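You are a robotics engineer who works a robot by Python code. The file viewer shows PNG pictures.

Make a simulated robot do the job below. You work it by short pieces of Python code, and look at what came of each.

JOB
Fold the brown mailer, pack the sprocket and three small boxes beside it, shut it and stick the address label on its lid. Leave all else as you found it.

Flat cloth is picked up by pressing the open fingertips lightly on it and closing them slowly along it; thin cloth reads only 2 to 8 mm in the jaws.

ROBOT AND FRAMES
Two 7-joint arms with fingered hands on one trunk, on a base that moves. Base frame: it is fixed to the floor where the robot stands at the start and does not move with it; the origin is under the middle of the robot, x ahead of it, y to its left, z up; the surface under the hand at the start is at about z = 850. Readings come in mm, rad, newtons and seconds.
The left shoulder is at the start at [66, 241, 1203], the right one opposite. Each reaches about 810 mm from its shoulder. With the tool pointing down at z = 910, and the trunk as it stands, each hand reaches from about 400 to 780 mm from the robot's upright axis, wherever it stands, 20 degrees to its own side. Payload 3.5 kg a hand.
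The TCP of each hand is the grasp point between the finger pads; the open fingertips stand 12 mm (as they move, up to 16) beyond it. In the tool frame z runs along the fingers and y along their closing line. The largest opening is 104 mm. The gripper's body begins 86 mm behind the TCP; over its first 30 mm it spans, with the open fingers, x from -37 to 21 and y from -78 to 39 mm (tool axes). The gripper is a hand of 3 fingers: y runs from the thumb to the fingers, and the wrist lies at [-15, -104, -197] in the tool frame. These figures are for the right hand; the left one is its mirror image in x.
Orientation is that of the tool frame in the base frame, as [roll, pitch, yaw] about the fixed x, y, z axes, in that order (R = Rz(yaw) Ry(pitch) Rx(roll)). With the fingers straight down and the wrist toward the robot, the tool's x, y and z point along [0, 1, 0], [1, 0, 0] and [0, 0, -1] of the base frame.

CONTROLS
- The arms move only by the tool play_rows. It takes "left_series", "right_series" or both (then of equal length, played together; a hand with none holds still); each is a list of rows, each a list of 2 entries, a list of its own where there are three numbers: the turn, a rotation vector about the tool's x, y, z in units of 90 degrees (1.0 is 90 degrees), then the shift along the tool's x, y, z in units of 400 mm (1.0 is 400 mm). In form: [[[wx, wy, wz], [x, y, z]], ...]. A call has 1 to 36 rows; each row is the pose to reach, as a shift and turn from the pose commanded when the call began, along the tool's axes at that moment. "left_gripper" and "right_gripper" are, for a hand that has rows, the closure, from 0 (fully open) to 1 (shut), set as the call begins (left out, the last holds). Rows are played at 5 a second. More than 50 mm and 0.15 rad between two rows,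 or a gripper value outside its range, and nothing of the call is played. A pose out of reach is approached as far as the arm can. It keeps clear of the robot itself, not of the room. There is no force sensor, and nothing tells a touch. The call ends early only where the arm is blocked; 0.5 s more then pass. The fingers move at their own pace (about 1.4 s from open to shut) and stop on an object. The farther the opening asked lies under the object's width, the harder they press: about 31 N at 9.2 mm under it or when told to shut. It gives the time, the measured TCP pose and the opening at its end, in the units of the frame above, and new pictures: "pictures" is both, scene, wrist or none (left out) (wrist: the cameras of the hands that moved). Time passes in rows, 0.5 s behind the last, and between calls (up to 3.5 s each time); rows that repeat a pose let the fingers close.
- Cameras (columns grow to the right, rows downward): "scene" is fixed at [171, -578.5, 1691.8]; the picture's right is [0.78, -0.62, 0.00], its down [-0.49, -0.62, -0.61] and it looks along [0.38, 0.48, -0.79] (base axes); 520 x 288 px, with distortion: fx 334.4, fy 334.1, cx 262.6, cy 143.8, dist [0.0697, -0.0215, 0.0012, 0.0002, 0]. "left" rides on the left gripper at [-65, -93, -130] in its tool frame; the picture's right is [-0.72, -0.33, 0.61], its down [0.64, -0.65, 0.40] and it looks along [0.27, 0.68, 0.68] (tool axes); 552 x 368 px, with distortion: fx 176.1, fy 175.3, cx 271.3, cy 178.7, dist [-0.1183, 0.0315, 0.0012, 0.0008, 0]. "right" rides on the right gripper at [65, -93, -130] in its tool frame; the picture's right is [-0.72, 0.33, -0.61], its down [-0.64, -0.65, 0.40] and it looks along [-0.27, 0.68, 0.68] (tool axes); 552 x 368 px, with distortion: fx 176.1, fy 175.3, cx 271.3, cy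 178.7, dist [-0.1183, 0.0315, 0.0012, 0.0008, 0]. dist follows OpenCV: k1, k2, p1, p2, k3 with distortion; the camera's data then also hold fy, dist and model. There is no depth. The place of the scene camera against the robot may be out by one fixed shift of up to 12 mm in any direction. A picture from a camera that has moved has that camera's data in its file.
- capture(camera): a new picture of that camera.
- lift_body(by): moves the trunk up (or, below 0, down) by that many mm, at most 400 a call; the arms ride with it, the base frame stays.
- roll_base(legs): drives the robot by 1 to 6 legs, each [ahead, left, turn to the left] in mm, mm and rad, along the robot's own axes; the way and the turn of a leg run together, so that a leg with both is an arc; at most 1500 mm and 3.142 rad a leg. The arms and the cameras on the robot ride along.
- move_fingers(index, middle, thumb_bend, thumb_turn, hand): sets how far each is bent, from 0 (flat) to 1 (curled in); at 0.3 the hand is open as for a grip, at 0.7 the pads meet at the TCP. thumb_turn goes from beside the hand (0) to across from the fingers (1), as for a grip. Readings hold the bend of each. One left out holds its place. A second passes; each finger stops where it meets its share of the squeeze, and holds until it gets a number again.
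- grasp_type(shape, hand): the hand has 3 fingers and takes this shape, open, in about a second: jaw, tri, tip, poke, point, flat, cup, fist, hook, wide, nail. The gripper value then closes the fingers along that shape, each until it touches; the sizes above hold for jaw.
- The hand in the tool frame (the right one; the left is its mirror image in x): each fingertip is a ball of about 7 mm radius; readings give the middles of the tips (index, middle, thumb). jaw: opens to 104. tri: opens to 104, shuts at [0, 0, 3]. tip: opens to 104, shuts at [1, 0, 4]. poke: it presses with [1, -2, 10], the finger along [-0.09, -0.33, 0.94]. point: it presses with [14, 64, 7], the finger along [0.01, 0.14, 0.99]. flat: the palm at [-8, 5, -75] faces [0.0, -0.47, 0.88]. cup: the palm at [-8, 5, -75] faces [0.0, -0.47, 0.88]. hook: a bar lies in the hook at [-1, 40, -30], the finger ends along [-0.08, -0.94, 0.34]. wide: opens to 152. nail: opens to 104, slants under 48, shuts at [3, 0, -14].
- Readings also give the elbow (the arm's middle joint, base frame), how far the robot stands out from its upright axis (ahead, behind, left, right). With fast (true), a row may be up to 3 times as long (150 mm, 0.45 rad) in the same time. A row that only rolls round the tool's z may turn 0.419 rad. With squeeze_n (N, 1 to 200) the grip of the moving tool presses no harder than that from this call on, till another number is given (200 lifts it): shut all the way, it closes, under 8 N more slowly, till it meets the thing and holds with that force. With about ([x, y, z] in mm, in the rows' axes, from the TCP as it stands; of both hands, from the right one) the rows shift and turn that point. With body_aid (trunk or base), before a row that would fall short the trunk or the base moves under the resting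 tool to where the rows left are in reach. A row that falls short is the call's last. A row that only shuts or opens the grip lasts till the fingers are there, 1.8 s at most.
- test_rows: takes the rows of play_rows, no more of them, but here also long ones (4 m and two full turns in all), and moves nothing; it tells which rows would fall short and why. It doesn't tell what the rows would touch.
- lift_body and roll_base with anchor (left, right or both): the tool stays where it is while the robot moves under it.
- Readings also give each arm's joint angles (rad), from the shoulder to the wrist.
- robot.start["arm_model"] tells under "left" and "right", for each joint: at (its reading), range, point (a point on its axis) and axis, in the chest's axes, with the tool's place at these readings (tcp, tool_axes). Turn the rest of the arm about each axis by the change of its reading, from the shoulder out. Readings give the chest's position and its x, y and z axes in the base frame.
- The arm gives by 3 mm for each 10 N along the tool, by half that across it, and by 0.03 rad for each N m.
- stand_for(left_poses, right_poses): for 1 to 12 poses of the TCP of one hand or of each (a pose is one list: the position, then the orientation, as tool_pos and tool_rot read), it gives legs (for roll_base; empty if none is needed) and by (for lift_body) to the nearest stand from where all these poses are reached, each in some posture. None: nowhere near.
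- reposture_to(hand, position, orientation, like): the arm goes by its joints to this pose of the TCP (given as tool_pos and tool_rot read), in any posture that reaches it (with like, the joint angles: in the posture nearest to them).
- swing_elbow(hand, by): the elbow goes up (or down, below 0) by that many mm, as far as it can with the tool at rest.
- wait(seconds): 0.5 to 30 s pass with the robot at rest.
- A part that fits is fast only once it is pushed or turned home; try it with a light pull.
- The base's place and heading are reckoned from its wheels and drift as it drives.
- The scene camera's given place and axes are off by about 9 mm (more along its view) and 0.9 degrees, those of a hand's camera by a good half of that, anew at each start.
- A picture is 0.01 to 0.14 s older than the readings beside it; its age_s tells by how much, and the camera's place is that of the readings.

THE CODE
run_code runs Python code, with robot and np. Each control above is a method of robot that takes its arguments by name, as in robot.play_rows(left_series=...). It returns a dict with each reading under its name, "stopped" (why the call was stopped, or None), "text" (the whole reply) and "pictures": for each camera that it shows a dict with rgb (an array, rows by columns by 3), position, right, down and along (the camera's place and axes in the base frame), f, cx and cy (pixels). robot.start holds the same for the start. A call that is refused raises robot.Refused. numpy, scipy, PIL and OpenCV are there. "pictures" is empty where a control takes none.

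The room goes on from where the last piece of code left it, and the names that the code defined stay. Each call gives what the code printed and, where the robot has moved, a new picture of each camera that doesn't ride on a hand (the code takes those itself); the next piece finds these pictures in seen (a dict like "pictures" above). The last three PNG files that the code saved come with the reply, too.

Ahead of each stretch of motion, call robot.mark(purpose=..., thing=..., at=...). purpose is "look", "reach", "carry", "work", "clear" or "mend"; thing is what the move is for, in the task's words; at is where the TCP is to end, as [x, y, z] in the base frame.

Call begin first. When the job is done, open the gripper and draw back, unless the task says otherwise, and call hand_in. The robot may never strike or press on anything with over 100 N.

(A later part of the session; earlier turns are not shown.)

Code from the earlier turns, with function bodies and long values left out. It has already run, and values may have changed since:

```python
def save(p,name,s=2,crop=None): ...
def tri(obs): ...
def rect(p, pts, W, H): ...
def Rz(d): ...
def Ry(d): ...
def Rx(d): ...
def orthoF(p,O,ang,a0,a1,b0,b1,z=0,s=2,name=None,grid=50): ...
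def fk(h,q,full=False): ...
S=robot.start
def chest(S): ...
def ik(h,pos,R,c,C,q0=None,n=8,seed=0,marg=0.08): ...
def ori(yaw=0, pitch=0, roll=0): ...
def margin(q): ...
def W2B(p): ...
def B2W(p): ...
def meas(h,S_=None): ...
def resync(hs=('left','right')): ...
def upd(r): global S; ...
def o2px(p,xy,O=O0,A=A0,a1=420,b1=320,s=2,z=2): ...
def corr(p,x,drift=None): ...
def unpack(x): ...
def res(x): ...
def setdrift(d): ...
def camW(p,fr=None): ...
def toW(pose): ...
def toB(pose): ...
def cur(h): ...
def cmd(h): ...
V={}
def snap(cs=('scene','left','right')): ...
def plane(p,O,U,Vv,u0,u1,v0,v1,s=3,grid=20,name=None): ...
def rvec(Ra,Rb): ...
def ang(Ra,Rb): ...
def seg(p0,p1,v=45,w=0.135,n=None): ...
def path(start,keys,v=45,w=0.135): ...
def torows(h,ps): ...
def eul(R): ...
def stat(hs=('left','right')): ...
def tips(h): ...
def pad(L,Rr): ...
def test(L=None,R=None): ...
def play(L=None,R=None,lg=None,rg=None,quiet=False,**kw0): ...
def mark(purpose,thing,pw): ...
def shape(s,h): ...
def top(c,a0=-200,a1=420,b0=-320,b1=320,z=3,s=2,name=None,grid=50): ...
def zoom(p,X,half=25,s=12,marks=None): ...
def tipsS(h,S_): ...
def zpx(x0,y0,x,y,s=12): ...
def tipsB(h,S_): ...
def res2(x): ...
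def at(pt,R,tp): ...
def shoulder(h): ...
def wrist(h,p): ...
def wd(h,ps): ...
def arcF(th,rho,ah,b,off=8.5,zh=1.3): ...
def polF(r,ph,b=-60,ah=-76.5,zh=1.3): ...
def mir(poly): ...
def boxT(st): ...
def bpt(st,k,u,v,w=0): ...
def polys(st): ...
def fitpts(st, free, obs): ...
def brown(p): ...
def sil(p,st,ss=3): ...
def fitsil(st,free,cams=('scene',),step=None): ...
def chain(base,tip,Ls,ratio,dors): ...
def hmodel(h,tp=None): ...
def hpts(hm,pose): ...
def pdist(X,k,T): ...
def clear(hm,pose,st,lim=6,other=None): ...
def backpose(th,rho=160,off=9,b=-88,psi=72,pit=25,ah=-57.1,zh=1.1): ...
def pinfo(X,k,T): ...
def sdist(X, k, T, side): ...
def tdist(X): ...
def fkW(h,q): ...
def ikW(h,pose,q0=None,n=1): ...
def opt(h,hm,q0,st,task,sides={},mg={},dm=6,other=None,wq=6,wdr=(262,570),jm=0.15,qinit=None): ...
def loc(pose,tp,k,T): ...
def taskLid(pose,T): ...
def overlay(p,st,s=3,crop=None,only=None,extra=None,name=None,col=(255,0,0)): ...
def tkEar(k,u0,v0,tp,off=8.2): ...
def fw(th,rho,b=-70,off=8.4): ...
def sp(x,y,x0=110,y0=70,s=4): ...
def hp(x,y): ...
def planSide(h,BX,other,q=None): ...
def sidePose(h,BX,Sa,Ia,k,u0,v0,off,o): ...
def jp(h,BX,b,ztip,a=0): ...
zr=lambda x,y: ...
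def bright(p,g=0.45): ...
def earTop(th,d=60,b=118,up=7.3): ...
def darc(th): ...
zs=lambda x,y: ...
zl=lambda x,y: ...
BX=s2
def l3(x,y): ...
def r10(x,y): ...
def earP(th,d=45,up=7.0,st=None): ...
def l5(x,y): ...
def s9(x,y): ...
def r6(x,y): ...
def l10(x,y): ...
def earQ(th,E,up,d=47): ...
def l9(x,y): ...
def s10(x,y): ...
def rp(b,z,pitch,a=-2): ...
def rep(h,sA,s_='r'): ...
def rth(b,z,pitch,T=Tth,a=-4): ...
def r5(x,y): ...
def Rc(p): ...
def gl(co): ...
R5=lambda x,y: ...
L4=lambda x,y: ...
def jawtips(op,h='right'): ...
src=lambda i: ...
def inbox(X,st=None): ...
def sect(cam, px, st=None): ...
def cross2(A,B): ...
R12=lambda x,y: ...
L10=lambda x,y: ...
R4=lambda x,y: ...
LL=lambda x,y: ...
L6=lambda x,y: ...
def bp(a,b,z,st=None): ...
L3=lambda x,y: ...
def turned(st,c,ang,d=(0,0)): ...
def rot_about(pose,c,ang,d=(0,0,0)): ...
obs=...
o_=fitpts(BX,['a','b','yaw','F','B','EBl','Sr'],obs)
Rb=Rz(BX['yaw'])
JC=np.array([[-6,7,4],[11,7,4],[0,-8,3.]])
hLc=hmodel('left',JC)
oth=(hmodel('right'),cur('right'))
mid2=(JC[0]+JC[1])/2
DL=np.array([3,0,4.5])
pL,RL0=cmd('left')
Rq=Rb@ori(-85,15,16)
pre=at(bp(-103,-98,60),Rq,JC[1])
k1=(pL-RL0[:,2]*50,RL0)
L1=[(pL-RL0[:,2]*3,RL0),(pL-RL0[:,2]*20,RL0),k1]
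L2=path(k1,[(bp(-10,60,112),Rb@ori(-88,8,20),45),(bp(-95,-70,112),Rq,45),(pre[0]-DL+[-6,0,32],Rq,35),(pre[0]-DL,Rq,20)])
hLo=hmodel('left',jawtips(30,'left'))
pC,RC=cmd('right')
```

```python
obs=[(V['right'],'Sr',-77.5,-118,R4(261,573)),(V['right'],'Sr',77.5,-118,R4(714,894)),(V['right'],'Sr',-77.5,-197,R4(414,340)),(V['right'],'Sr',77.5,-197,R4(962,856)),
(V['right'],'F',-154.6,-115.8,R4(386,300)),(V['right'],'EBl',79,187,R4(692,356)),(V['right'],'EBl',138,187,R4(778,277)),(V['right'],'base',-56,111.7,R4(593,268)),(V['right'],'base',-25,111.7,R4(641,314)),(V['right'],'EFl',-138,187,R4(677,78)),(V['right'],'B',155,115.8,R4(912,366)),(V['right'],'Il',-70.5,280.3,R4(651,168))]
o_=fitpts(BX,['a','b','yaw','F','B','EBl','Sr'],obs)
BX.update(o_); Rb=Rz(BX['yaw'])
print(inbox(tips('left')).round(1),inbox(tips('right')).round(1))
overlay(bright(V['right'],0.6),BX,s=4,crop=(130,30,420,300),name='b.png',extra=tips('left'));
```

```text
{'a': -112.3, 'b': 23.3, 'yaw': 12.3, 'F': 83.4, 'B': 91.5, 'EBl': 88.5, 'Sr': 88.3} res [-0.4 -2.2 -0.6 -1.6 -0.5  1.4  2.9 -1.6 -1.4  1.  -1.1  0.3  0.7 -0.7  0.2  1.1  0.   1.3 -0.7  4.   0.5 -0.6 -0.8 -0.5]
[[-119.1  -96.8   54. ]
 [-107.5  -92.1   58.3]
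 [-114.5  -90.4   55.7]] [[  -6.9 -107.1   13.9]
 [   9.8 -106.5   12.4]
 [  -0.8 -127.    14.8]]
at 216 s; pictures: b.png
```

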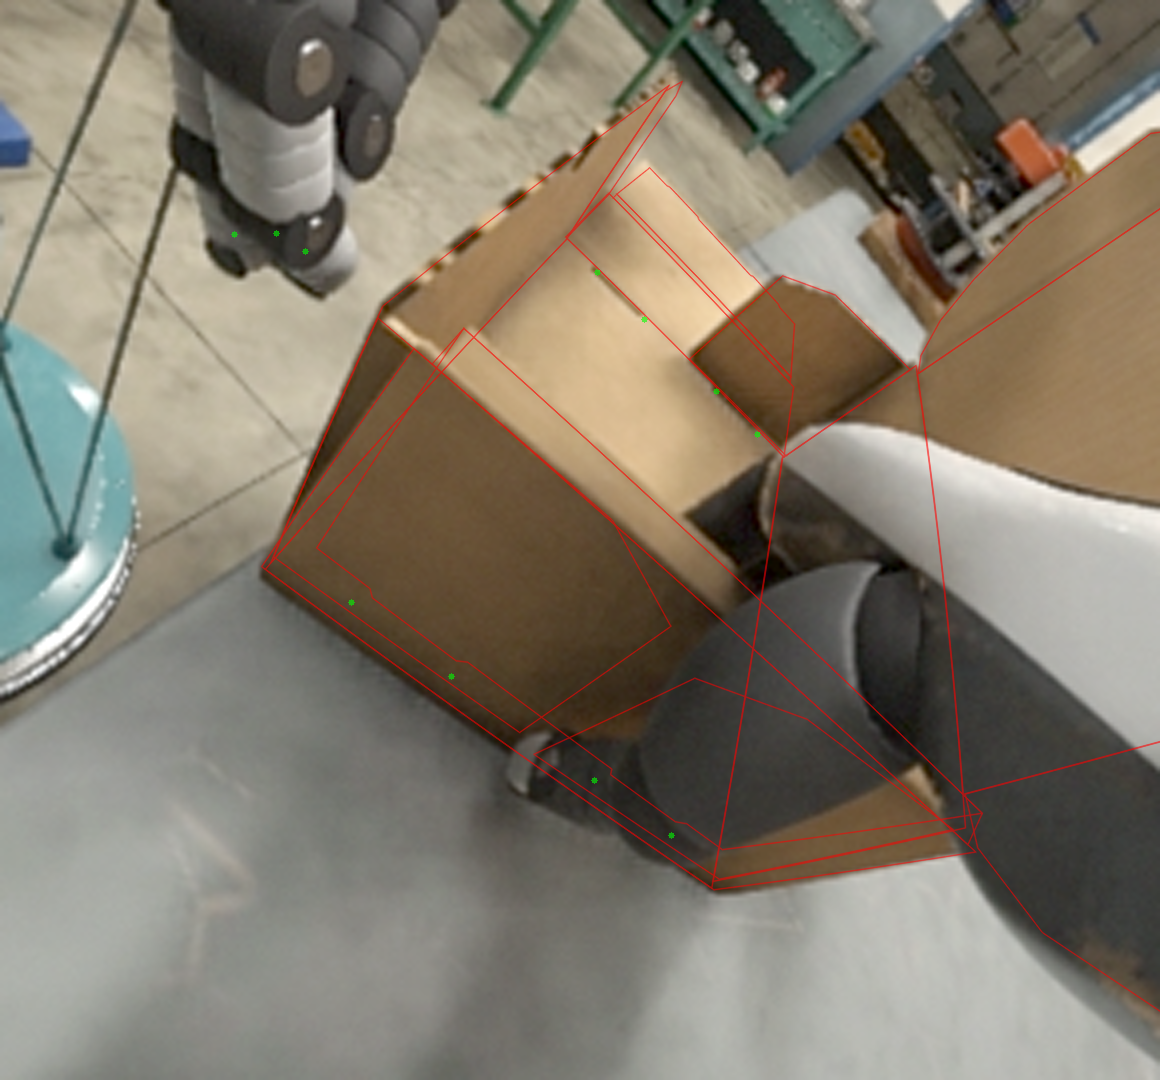

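```python
pL,RL0=cmd('left'); pC,RC=cmd('right')
Lp=[(pL+Rb@np.array(d_),RL0) for d_ in ((8,-7,1),(14,-10,2),(18,-10,2),(22,-10,2))]
mark('mend','mailer: right the front wall',Lp[-1][0])
play(L=Lp,R=[(pC+[0,0,-2.5],RC)])
snap(); print(inbox(tips('left')).round(1))
st=dict(BX); st['F']=88
overlay(bright(V['left'],0.7),st,s=3,crop=(100,0,552,330),name='a.png',extra=tips('left')); overlay(bright(V['right'],0.6),st,s=4,crop=(130,30,420,300),name='b.png',extra=tips('left'));
```

```text
left at [-185.9  -93.1   60.7] [-75.1  16.   16. ] dev [-1.9 -1.3  4.3] 0.9deg open 0.1 q [ 1.36  0.36 -1.73  2.09  0.39 -0.83  0.67]
   tips [[-189.2, -100.8, 57.0], [-178.8, -93.8, 61.2], [-186.1, -93.6, 58.6]] tool [[-6.0, 5.8, 3.9], [6.5, 2.0, 2.0], [-0.9, -0.1, 2.0]]
right at [-85.6 -89.6  16. ] [99.6  0.   0.1] dev [ 1.1 -2.8 -3.5] 1.6deg open 9.5 q [ 0.99  0.47 -0.9   1.45  1.46 -1.4  -1.04]
   tips [[-94.1, -83.1, 12.7], [-77.7, -77.8, 12.8], [-83.4, -99.6, 14.0]] tool [[7.3, 7.8, 3.3], [-9.8, 10.3, 3.2], [-0.5, -10.2, 2.0]]
[[-101.5 -104.9   57. ]
 [ -90.  -100.2   61.2]
 [ -97.   -98.5   58.6]]
at 218 s; pictures: scene, a.png, b.png
```

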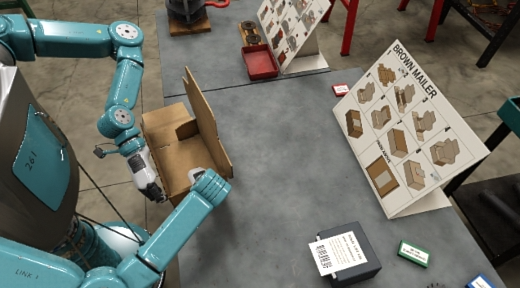

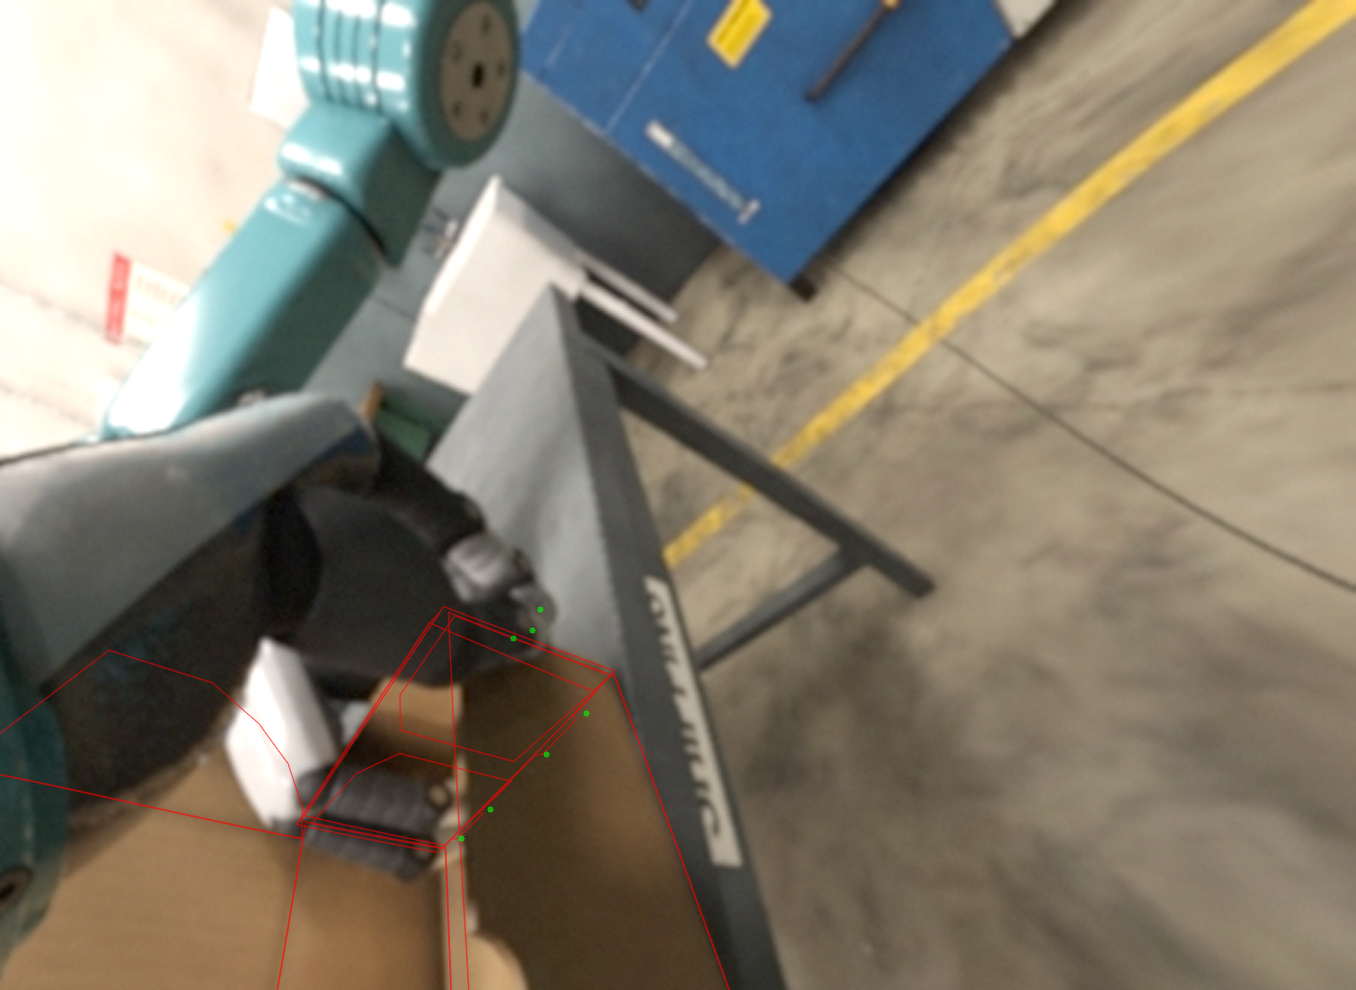

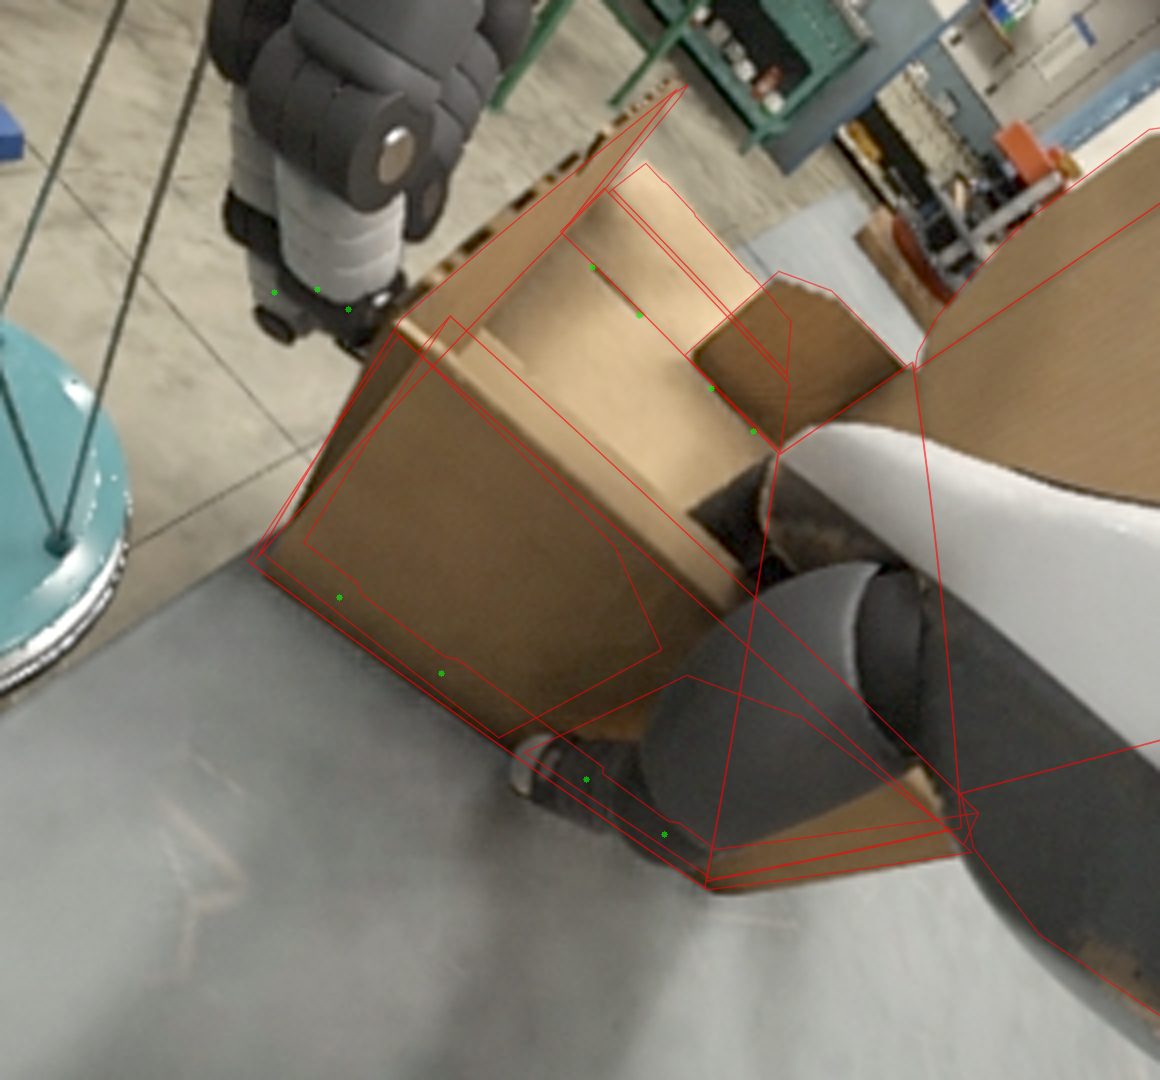

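```python
pL,RL0=cmd('left'); pC,RC=cmd('right')
Lp=[(pL+Rb@np.array(d_),RL0) for d_ in ((0,0,1),(0.5,0,2),(1.5,0,3),(2.5,0,4))]
mark('mend','mailer: right the front wall',Lp[-1][0])
play(R=[(pC,RC)],squeeze_n=9,quiet=True)
play(L=Lp)
snap(); stat(['right']); print(inbox(tips('left')).round(1))
overlay(bright(V['right'],0.6),st,s=4,crop=(130,30,420,300),name='b.png',extra=tips('left'));
```

```text
left at [-183.7  -92.7   64.4] [-75.2  15.8  16. ] dev [-2.2 -1.4  4. ] 0.8deg open 0.1 q [ 1.37  0.36 -1.72  2.09  0.41 -0.83  0.66]
   tips [[-187.0, -100.4, 60.7], [-176.6, -93.4, 64.9], [-183.9, -93.2, 62.3]] tool [[-6.0, 5.8, 3.9], [6.5, 2.0, 2.0], [-0.9, -0.1, 2.0]]
right at [-87.2 -88.6  18.5] [99.7  0.   0.1] dev [-0.4 -1.7 -1. ] 1.6deg open 10.5 q [ 0.99  0.47 -0.9   1.45  1.46 -1.41 -1.04]
   tips [[-93.5, -79.9, 15.3], [-77.2, -77.0, 14.6], [-84.0, -99.1, 16.3]] tool [[4.8, 9.6, 3.2], [-11.8, 9.7, 3.9], [-1.4, -10.9, 2.2]]
[[ -99.3 -105.    60.7]
 [ -87.7 -100.3   64.9]
 [ -94.7  -98.6   62.3]]
at 219 s; pictures: scene, b.png
```

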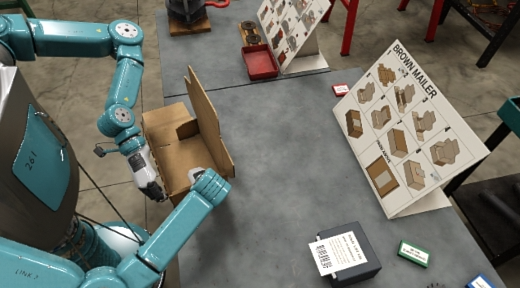

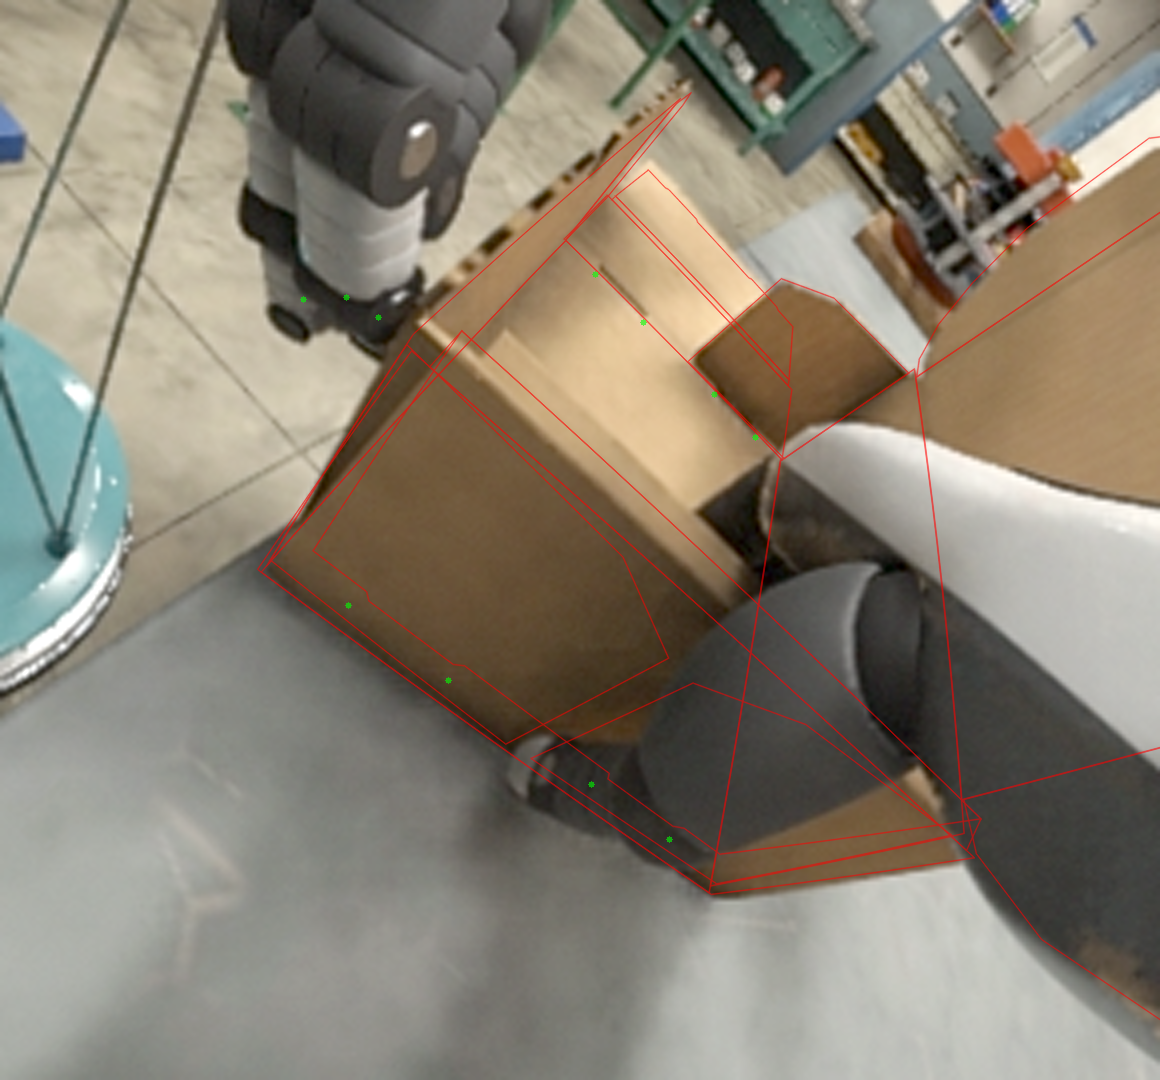

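```python
pL,RL0=cmd('left'); pC,RC=cmd('right')
Lp=[(pL+Rb@np.array(d_),RL0) for d_ in ((-1,0,-2.5),(-1,0,-5))]
mark('mend','mailer: right the front wall',Lp[-1][0])
play(L=Lp,quiet=True)
play(R=[(pC,RC)]*2,squeeze_n=5.5,quiet=True)
snap(); stat(); print(inbox(tips('left')).round(1))
overlay(bright(V['right'],0.6),st,s=4,crop=(130,30,420,300),name='b.png',extra=tips('left'));
save(bright(V['right'],0.55),'a.png',s=14,crop=(185,85,275,180))
```

```text
left at [-183.1  -93.    59.9] [-75.   15.8  16.3] dev [-0.6 -1.5  4.5] 0.9deg open 0.1 q [ 1.36  0.36 -1.73  2.08  0.39 -0.83  0.66]
   tips [[-186.4, -100.7, 56.1], [-176.1, -93.6, 60.4], [-183.3, -93.5, 57.8]] tool [[-6.0, 5.8, 3.9], [6.5, 2.0, 2.0], [-0.9, -0.1, 2.0]]
right at [-86.1 -89.   15.7] [99.6 -0.   0.3] dev [ 0.6 -2.1 -3.8] 1.7deg open 8.9 q [ 0.99  0.47 -0.91  1.45  1.46 -1.41 -1.04]
   tips [[-92.5, -80.3, 12.5], [-76.0, -77.4, 10.5], [-85.8, -99.7, 13.6]] tool [[4.8, 9.6, 3.2], [-11.9, 9.7, 5.1], [1.4, -10.6, 2.1]]
[[ -98.8 -105.4   56.1]
 [ -87.2 -100.7   60.4]
 [ -94.2  -99.    57.8]]
at 221 s; pictures: scene, b.png, a.png
```

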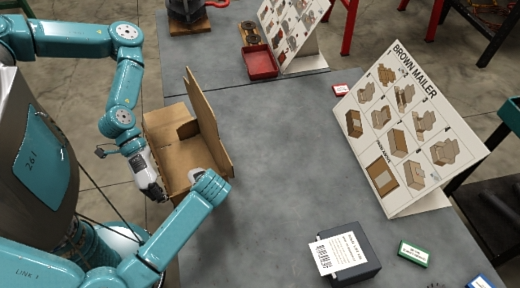

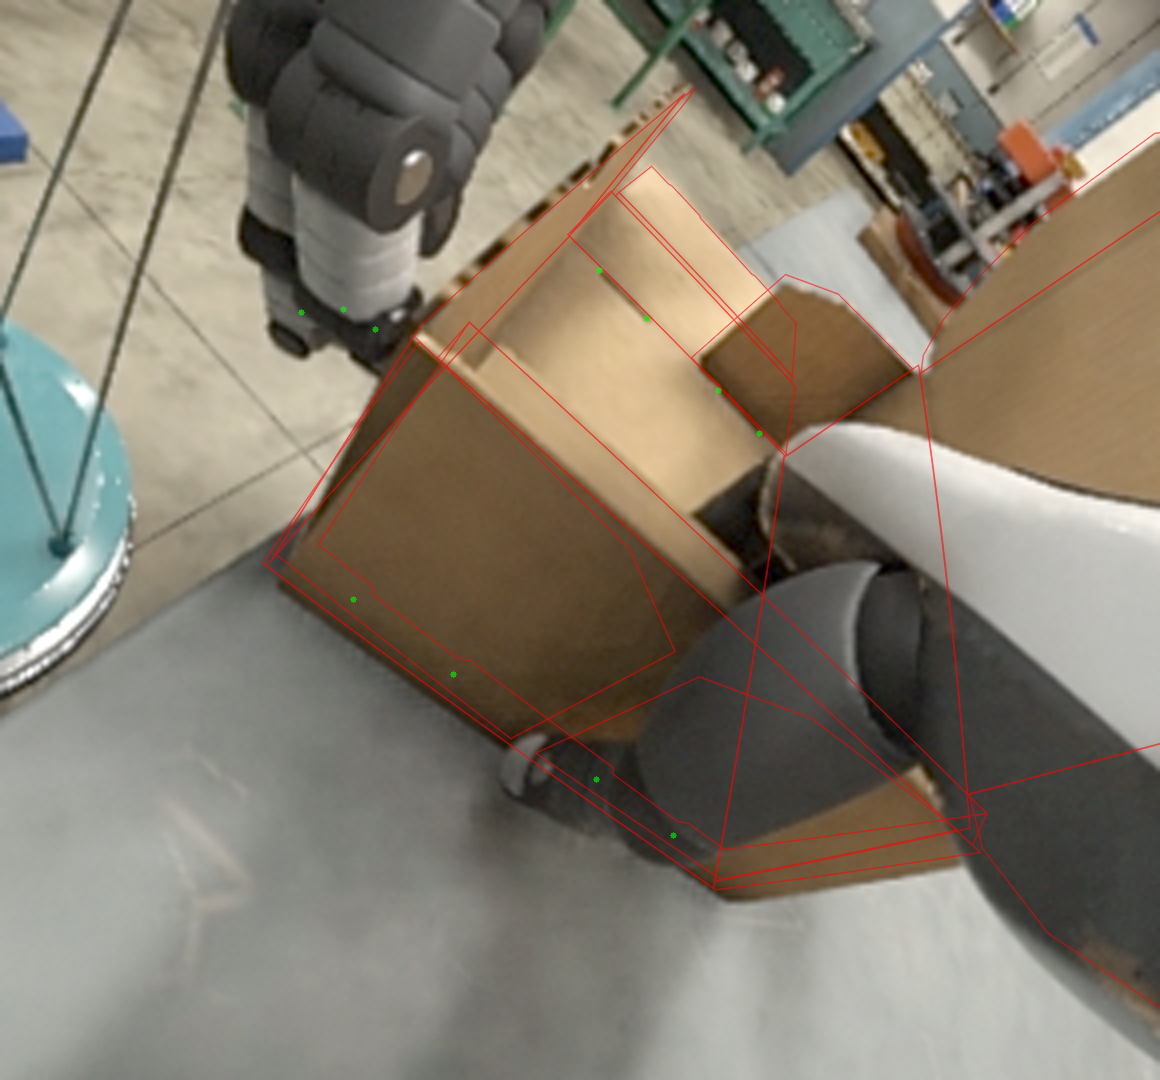

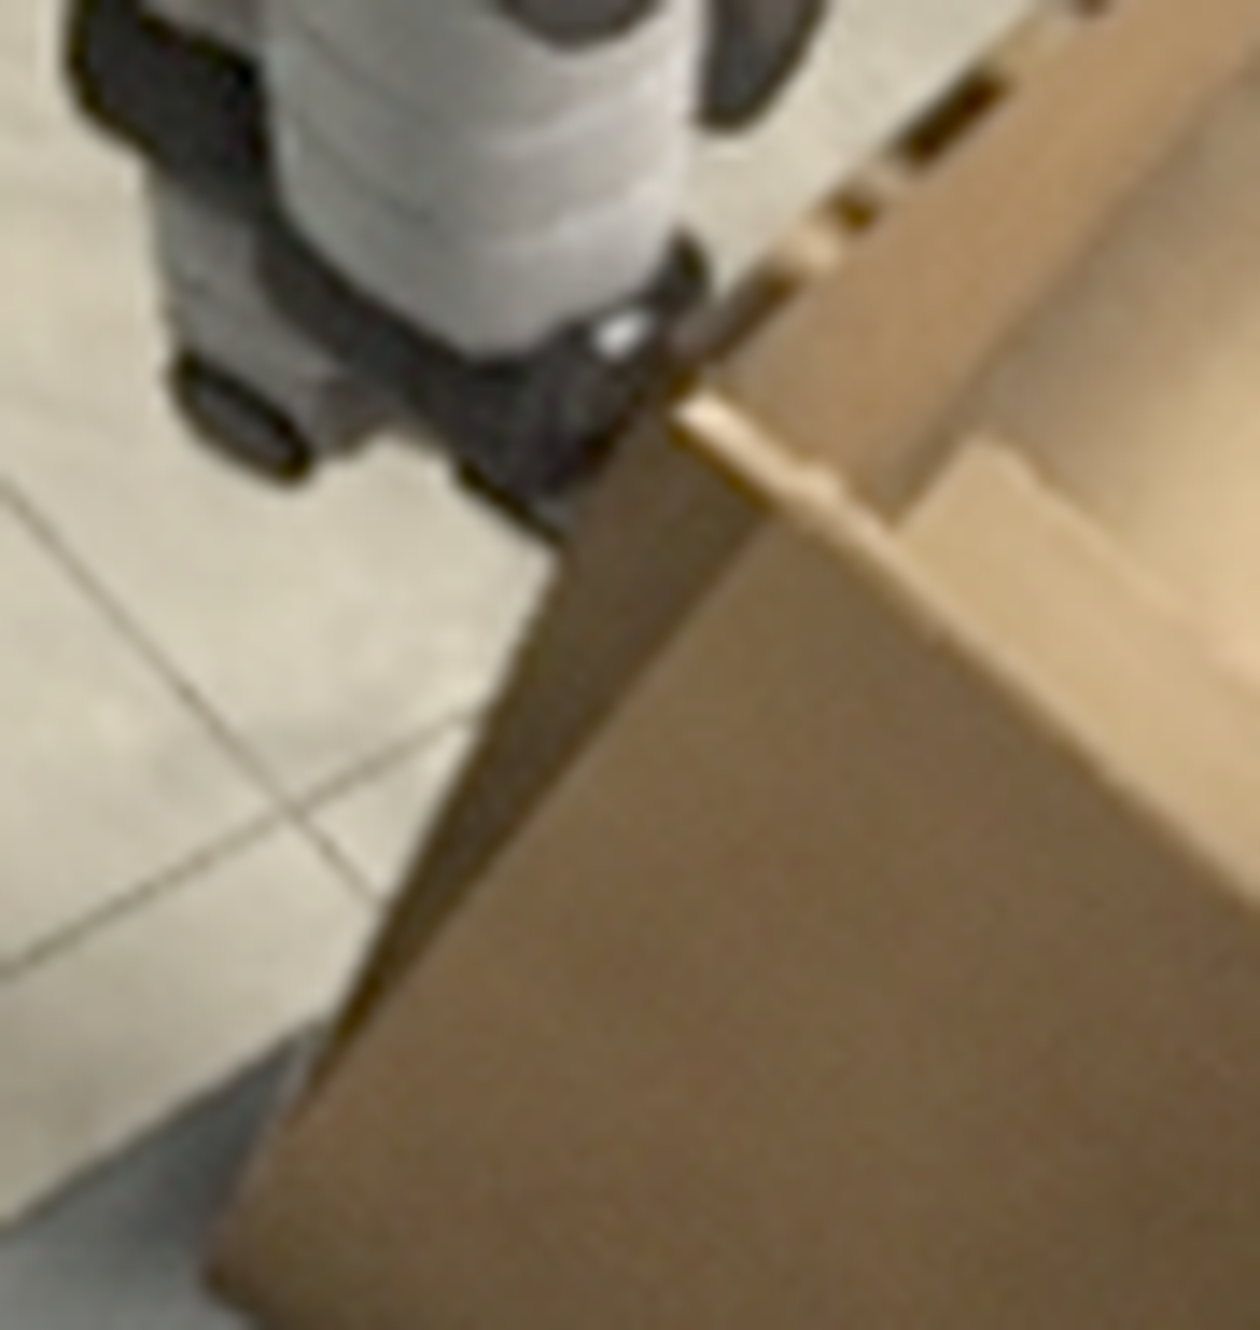

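```python
obs=[(V['right'],'Sr',-77.5,-118,R4(277,586)),(V['right'],'Sr',77.5,-118,R4(726,899)),(V['right'],'Sr',-77.5,-197,R4(445,362)),
(V['right'],'F',-154.6,-115.8,R4(417,326)),(V['right'],'EBl',79,187,R4(701,362)),(V['right'],'EBl',138,187,R4(785,282)),(V['right'],'base',-56,111.7,R4(602,274)),(V['right'],'base',-25,111.7,R4(649,320)),(V['right'],'EFl',-138,187,R4(687,85)),(V['right'],'B',155,115.8,R4(918,370)),(V['right'],'Il',-70.5,280.3,R4(657,172))]
o_=fitpts(BX,['a','b','yaw','F','B','EBl','Sr'],obs)
BX.update(o_); Rb=Rz(BX['yaw'])
JH=jawtips(57,'left'); hLh=hmodel('left',JH); oth=(hmodel('right'),cur('right'))
q=np.array(S['left_joint angles']); sol7=[]
for e,off_,o3,v0 in [(0,20,(-52,0,-5),172),(0,11,(-52,0,-5),172),(15,8.6,(-56,0,-4),171),(35,8.6,(-62,0,-2),170),(55,8.6,(-70,0,0),169),(75,8.6,(-78,0,2),168),(95,8.6,(-86,0,3),168),(115,8.6,(-92,0,3),168),(136,8.6,(-97,0,3),168)]:
    s=dict(BX); s['EFl']=e
    def tk_(pose,T):
        m_=loc(pose,JH[2],'EFl',T)
        return np.r_[2*(m_[2]+off_),0.6*(m_[0]+120),0.6*(m_[1]-v0),15*rvec(Rb@ori(*o3),pose[1])]
    if e==0 and off_==20: q=ikW('left',at(bpt(s,'EFl',-120,172,-20),Rb@ori(*o3),JH[2]))[1]
    q,p_,c_=opt('left',hLh,q,s,tk_,{},{'EFl':-0.3,'table':10},other=oth,wdr=(266,572),jm=0.15,wq=3); sol7.append((e,q,p_))
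    print(e,round(c_,1),np.round(q,2),eul(p_[1]),np.round(loc(p_,JH[2],'EFl',boxT(s))),inbox(p_[0]+JH@p_[1].T).round().tolist(),wd('left',[p_]),clear(hLh,p_,s,lim=8))
```

```text
{'a': -107.5, 'b': 23.6, 'yaw': 12.7, 'F': 83.9, 'B': 92.0, 'EBl': 87.8, 'Sr': 89.5} res [ 0.2 -1.6 -0.1 -0.6  0.5  0.5 -0.9  0.6 -1.7 -0.   0.6 -0.7 -0.1  0.9 -0.1  1.1 -1.1  3.4  0.7 -0.4 -1.1 -1. ]
0 2.3 [ 1.33  1.09 -1.64  2.37  0.93 -0.89  0.77] [-40.7  -5.4 -10.4] [-120.  172.  -20.] [[-64.0, 110.0, 35.0], [-51.0, 120.0, 32.0], [-101.0, 172.0, 42.0]] [273] {'idxTip-F': 8, 'thb-EFl': 6}
0 1.6 [ 1.33  1.09 -1.63  2.37  0.9  -0.87  0.77] [-40.9  -3.6  -9. ] [-120.  172.  -11.] [[-55.0, 110.0, 38.0], [-42.0, 120.0, 35.0], [-92.0, 172.0, 43.0]] [273] {'thb-EFl': 0, 'thbTip-EFl': 2}
15 0.3 [ 1.34  1.09 -1.63  2.36  0.83 -0.87  0.74] [-43.5  -0.6  -4.7] [-120.  171.   -9.] [[-40.0, 108.0, 43.0], [-26.0, 118.0, 42.0], [-75.0, 171.0, 45.0]] [274] {'thb-EFl': 1, 'thbTip-EFl': 0}
35 0.5 [ 1.37  1.05 -1.64  2.31  0.88 -0.84  0.61] [-48.7   0.3  -1.5] [-120.  170.   -9.] [[-28.0, 99.0, 46.0], [-13.0, 107.0, 45.0], [-57.0, 165.0, 47.0]] [287] {'thb-EFl': 1, 'thbTip-EFl': 0}
55 0.8 [ 1.42  1.   -1.66  2.24  0.97 -0.81  0.43] [-56.3   0.3   0.9] [-120.  169.   -9.] [[-22.0, 84.0, 47.0], [-6.0, 90.0, 48.0], [-42.0, 153.0, 48.0]] [304] {'thb-EFl': 1, 'thbTip-EFl': 0}
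75 0.8 [ 1.46  0.93 -1.68  2.18  1.07 -0.78  0.26] [-64.3   0.2   3. ] [-120.  168.   -9.] [[-23.0, 66.0, 48.0], [-6.0, 70.0, 49.0], [-33.0, 137.0, 50.0]] [320] {'thb-EFl': 2, 'thbTip-EFl': 0}
95 0.8 [ 1.48  0.86 -1.7   2.12  1.18 -0.76  0.08] [-72.3   0.    4.1] [-120.  168.   -9.] [[-28.0, 47.0, 48.0], [-11.0, 49.0, 49.0], [-28.0, 119.0, 50.0]] [334] {'thb-EFl': 2, 'thbTip-EFl': 0}
115 0.7 [ 1.5   0.79 -1.7   2.07  1.28 -0.76 -0.05] [-78.5  -0.1   3.9] [-120.  168.   -9.] [[-38.0, 29.0, 48.0], [-21.0, 29.0, 49.0], [-30.0, 101.0, 50.0]] [346] {'thb-EFl': 1, 'thbTip-EFl': 0}
136 0.4 [ 1.5   0.73 -1.7   2.04  1.34 -0.76 -0.14] [-83.8  -0.1   3.6] [-120.  168.   -9.] [[-53.0, 13.0, 47.0], [-36.0, 11.0, 48.0], [-39.0, 84.0, 49.0]] [353] {'thb-EFl': 1, 'thbTip-EFl': 0}
at 221 s; pictures: none, as the robot has not moved
```

```python
DL=np.array([2.5,-1,4.0])
pL,RL0=cmd('left'); pC,RC=cmd('right')
P0=sol7[0][2]
keys=[(pL+Rb@np.array([-22,4,6]),RL0,25),(bp(-112,-20,105),Rb@ori(-72,4,2),45),(P0[0]-DL+Rb@np.array([-4,-14,70]),P0[1],45),(P0[0]-DL+[0,0,35],P0[1],40),(P0[0]-DL,P0[1],25)]
Lp=path((pL,RL0),keys)
print([clear(hLh,(p_[0]+DL,p_[1]),BX,lim=7,other=oth) for p_ in Lp],wd('left',Lp))
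L2=path(Lp[-1],[(s_[2][0]-DL,s_[2][1]) for s_ in sol7[1:]],v=14,w=0.1)
test(L=Lp+L2)
```

```text
[{}, {}, {}, {}, {}, {}, {}, {}, {}, {}, {}, {'thb-EFl': 6}] [328, 315, 304, 295, 289, 272, 260, 253, 251, 259, 265, 272]
27 rows: every row is in reach
left fingertips at the last pose, as now bent (base frame): [[318.0, 52.0, 897.0], [331.0, 52.0, 900.0], [324.0, 56.0, 899.0]]
at 221 s; pictures: scene
```

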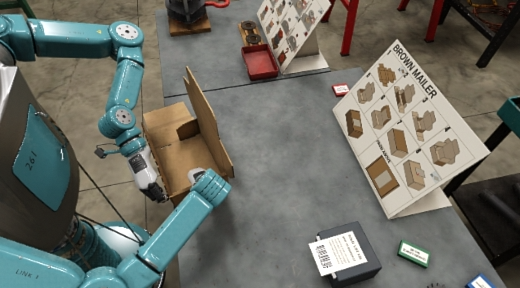

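```python
mark('reach','brown mailer left front ear',P0[0])
Rr=[(pC,RC)]*4+[(pC+[0,0,-2],RC),(pC+[0,0,-4.5],RC)]
play(L=Lp,R=Rr,lg=0.45,rg=1.0,squeeze_n=24)
snap(); print(inbox(tips('left')).round(1))
overlay(bright(V['left'],0.7),BX,s=3,crop=(100,0,552,330),name='a.png',extra=tips('left')); overlay(bright(V['right'],0.6),BX,s=4,crop=(130,30,420,300),name='b.png',extra=tips('left'));
```

```text
left at [-215.9  144.6   40.3] [-40.7  -4.7 -10.3] dev [ 2.6 -1.5  2.8] 0.6deg open 56.8 q [ 1.31  1.09 -1.61  2.37  0.92 -0.88  0.76]
   tips [[-192.5, 116.4, 34.8], [-182.3, 128.3, 31.8], [-243.6, 168.0, 39.8]] tool [[-5.0, 36.5, 3.5], [10.9, 36.5, 3.7], [-0.2, -36.1, 3.5]]
right at [-89.  -88.6  13.7] [99.8  0.1  0.5] dev [-2.3 -1.8 -1.3] 1.5deg open 7.1 q [ 0.98  0.47 -0.91  1.45  1.46 -1.4  -1.04]
   tips [[-96.8, -81.4, 10.1], [-79.5, -77.5, 10.9], [-87.7, -98.6, 12.4]] tool [[6.4, 8.4, 3.7], [-11.3, 9.3, 2.7], [0.4, -10.1, 1.3]]
[[ -62.5  109.3   34.8]
 [ -50.   118.6   31.8]
 [-101.   170.8   39.8]]
at 224 s; pictures: scene, a.png, b.png
```

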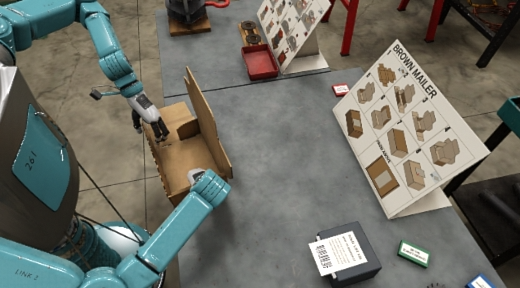

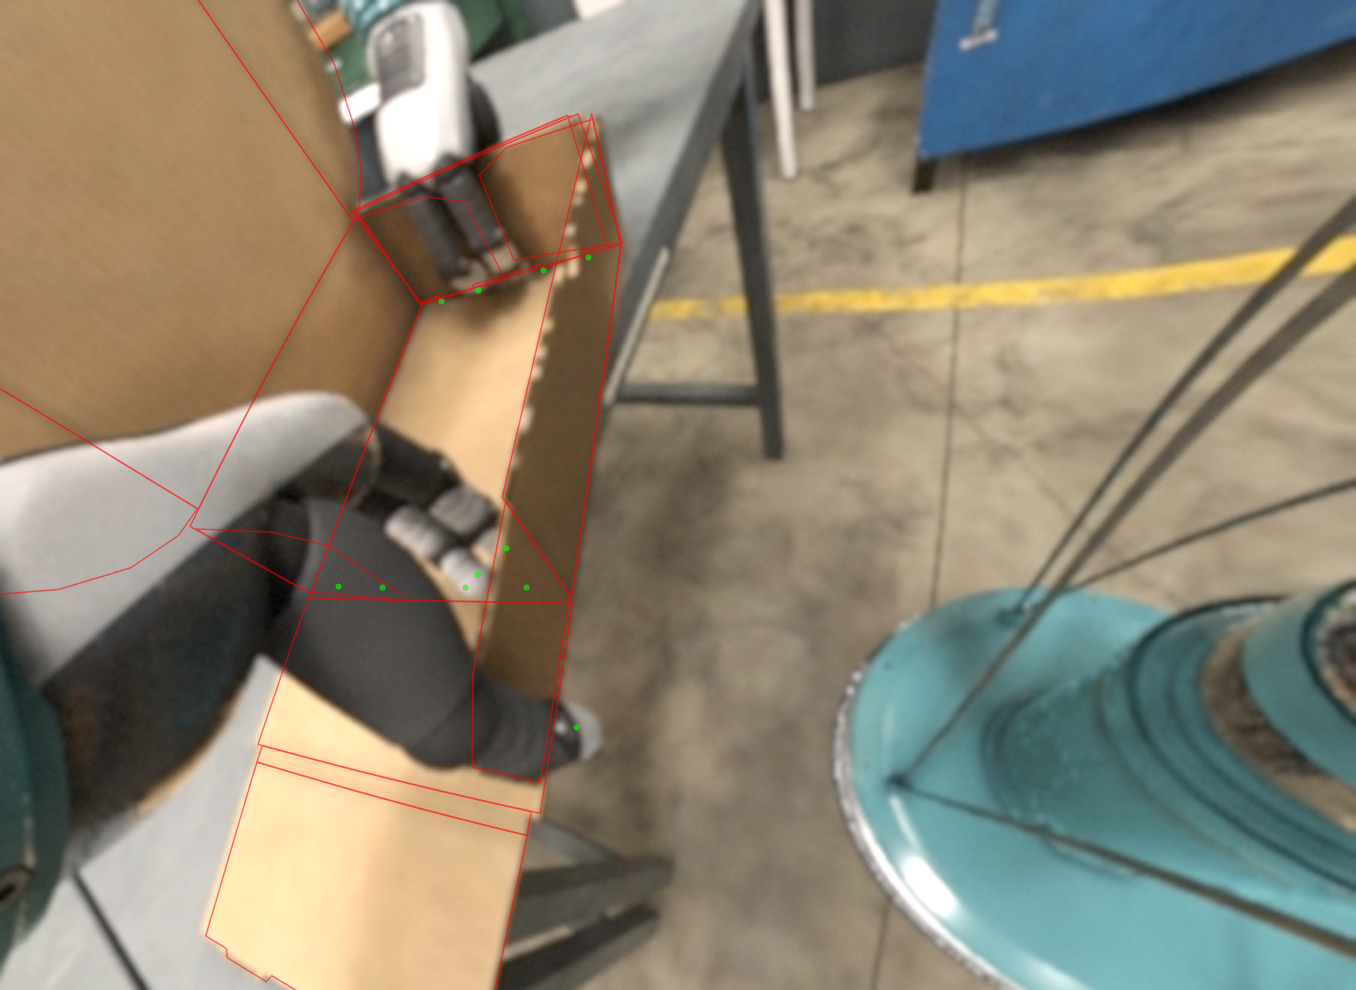

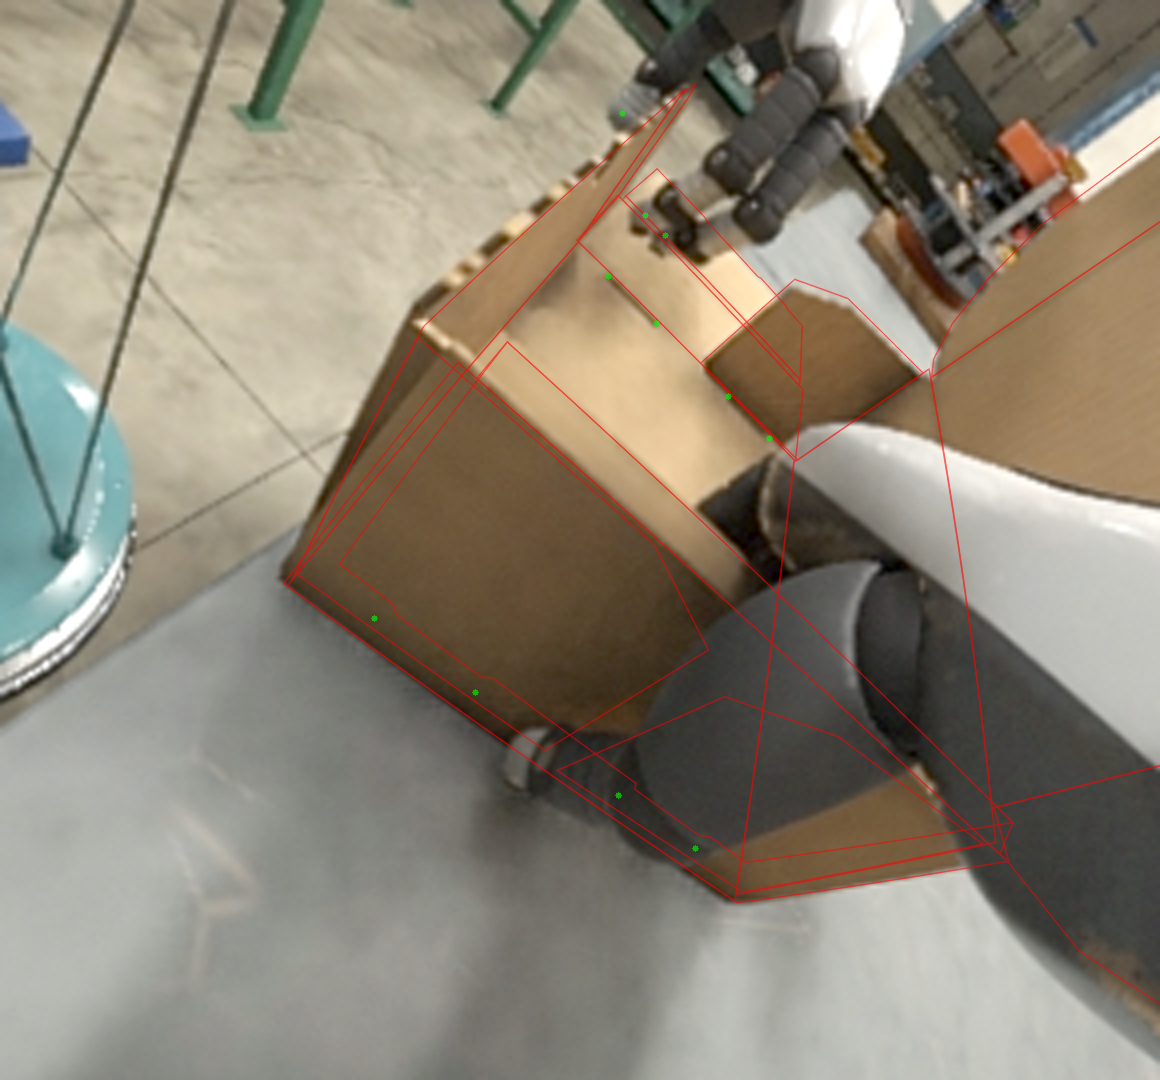

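```python
DL=np.array([2.0,-1,3.0])
pC,RC=cmd('right')
L2=path(cmd('left'),[(s_[2][0]-DL,s_[2][1]) for s_ in sol7[1:5]],v=14,w=0.1)
mark('work','brown mailer left front ear',sol7[-1][2][0])
play(L=L2,R=[(pC+[0,0,-2.5],RC)])
snap(); st=dict(BX); st['EFl']=55
overlay(bright(V['left'],0.7),st,s=3,crop=(100,0,552,330),name='a.png',extra=tips('left')); overlay(bright(V['right'],0.6),st,s=4,crop=(130,30,420,300),name='b.png',extra=tips('left'));
```

```text
left at [-161.5  134.9   51.3] [-56.1   1.    1.1] dev [2.9 0.6 2.6] 0.7deg open 57.8 q [ 1.38  1.   -1.62  2.25  0.96 -0.82  0.43]
   tips [[-145.3, 101.8, 48.3], [-132.0, 110.7, 48.4], [-181.7, 164.8, 47.2]] tool [[-5.0, 36.5, 3.5], [10.9, 36.5, 3.7], [-0.2, -36.1, 3.5]]
right at [-85.8 -87.7  13.5] [99.6  0.1  0.1] dev [ 1.  -0.9  1. ] 1.5deg open 6.6 q [ 0.98  0.47 -0.9   1.45  1.46 -1.4  -1.04]
   tips [[-98.4, -84.0, 10.9], [-76.9, -77.5, 10.9], [-85.0, -98.5, 10.9]] tool [[11.8, 5.8, 2.6], [-10.5, 8.6, 2.6], [1.0, -10.8, 2.6]]
at 226 s; pictures: scene, a.png, b.png
```

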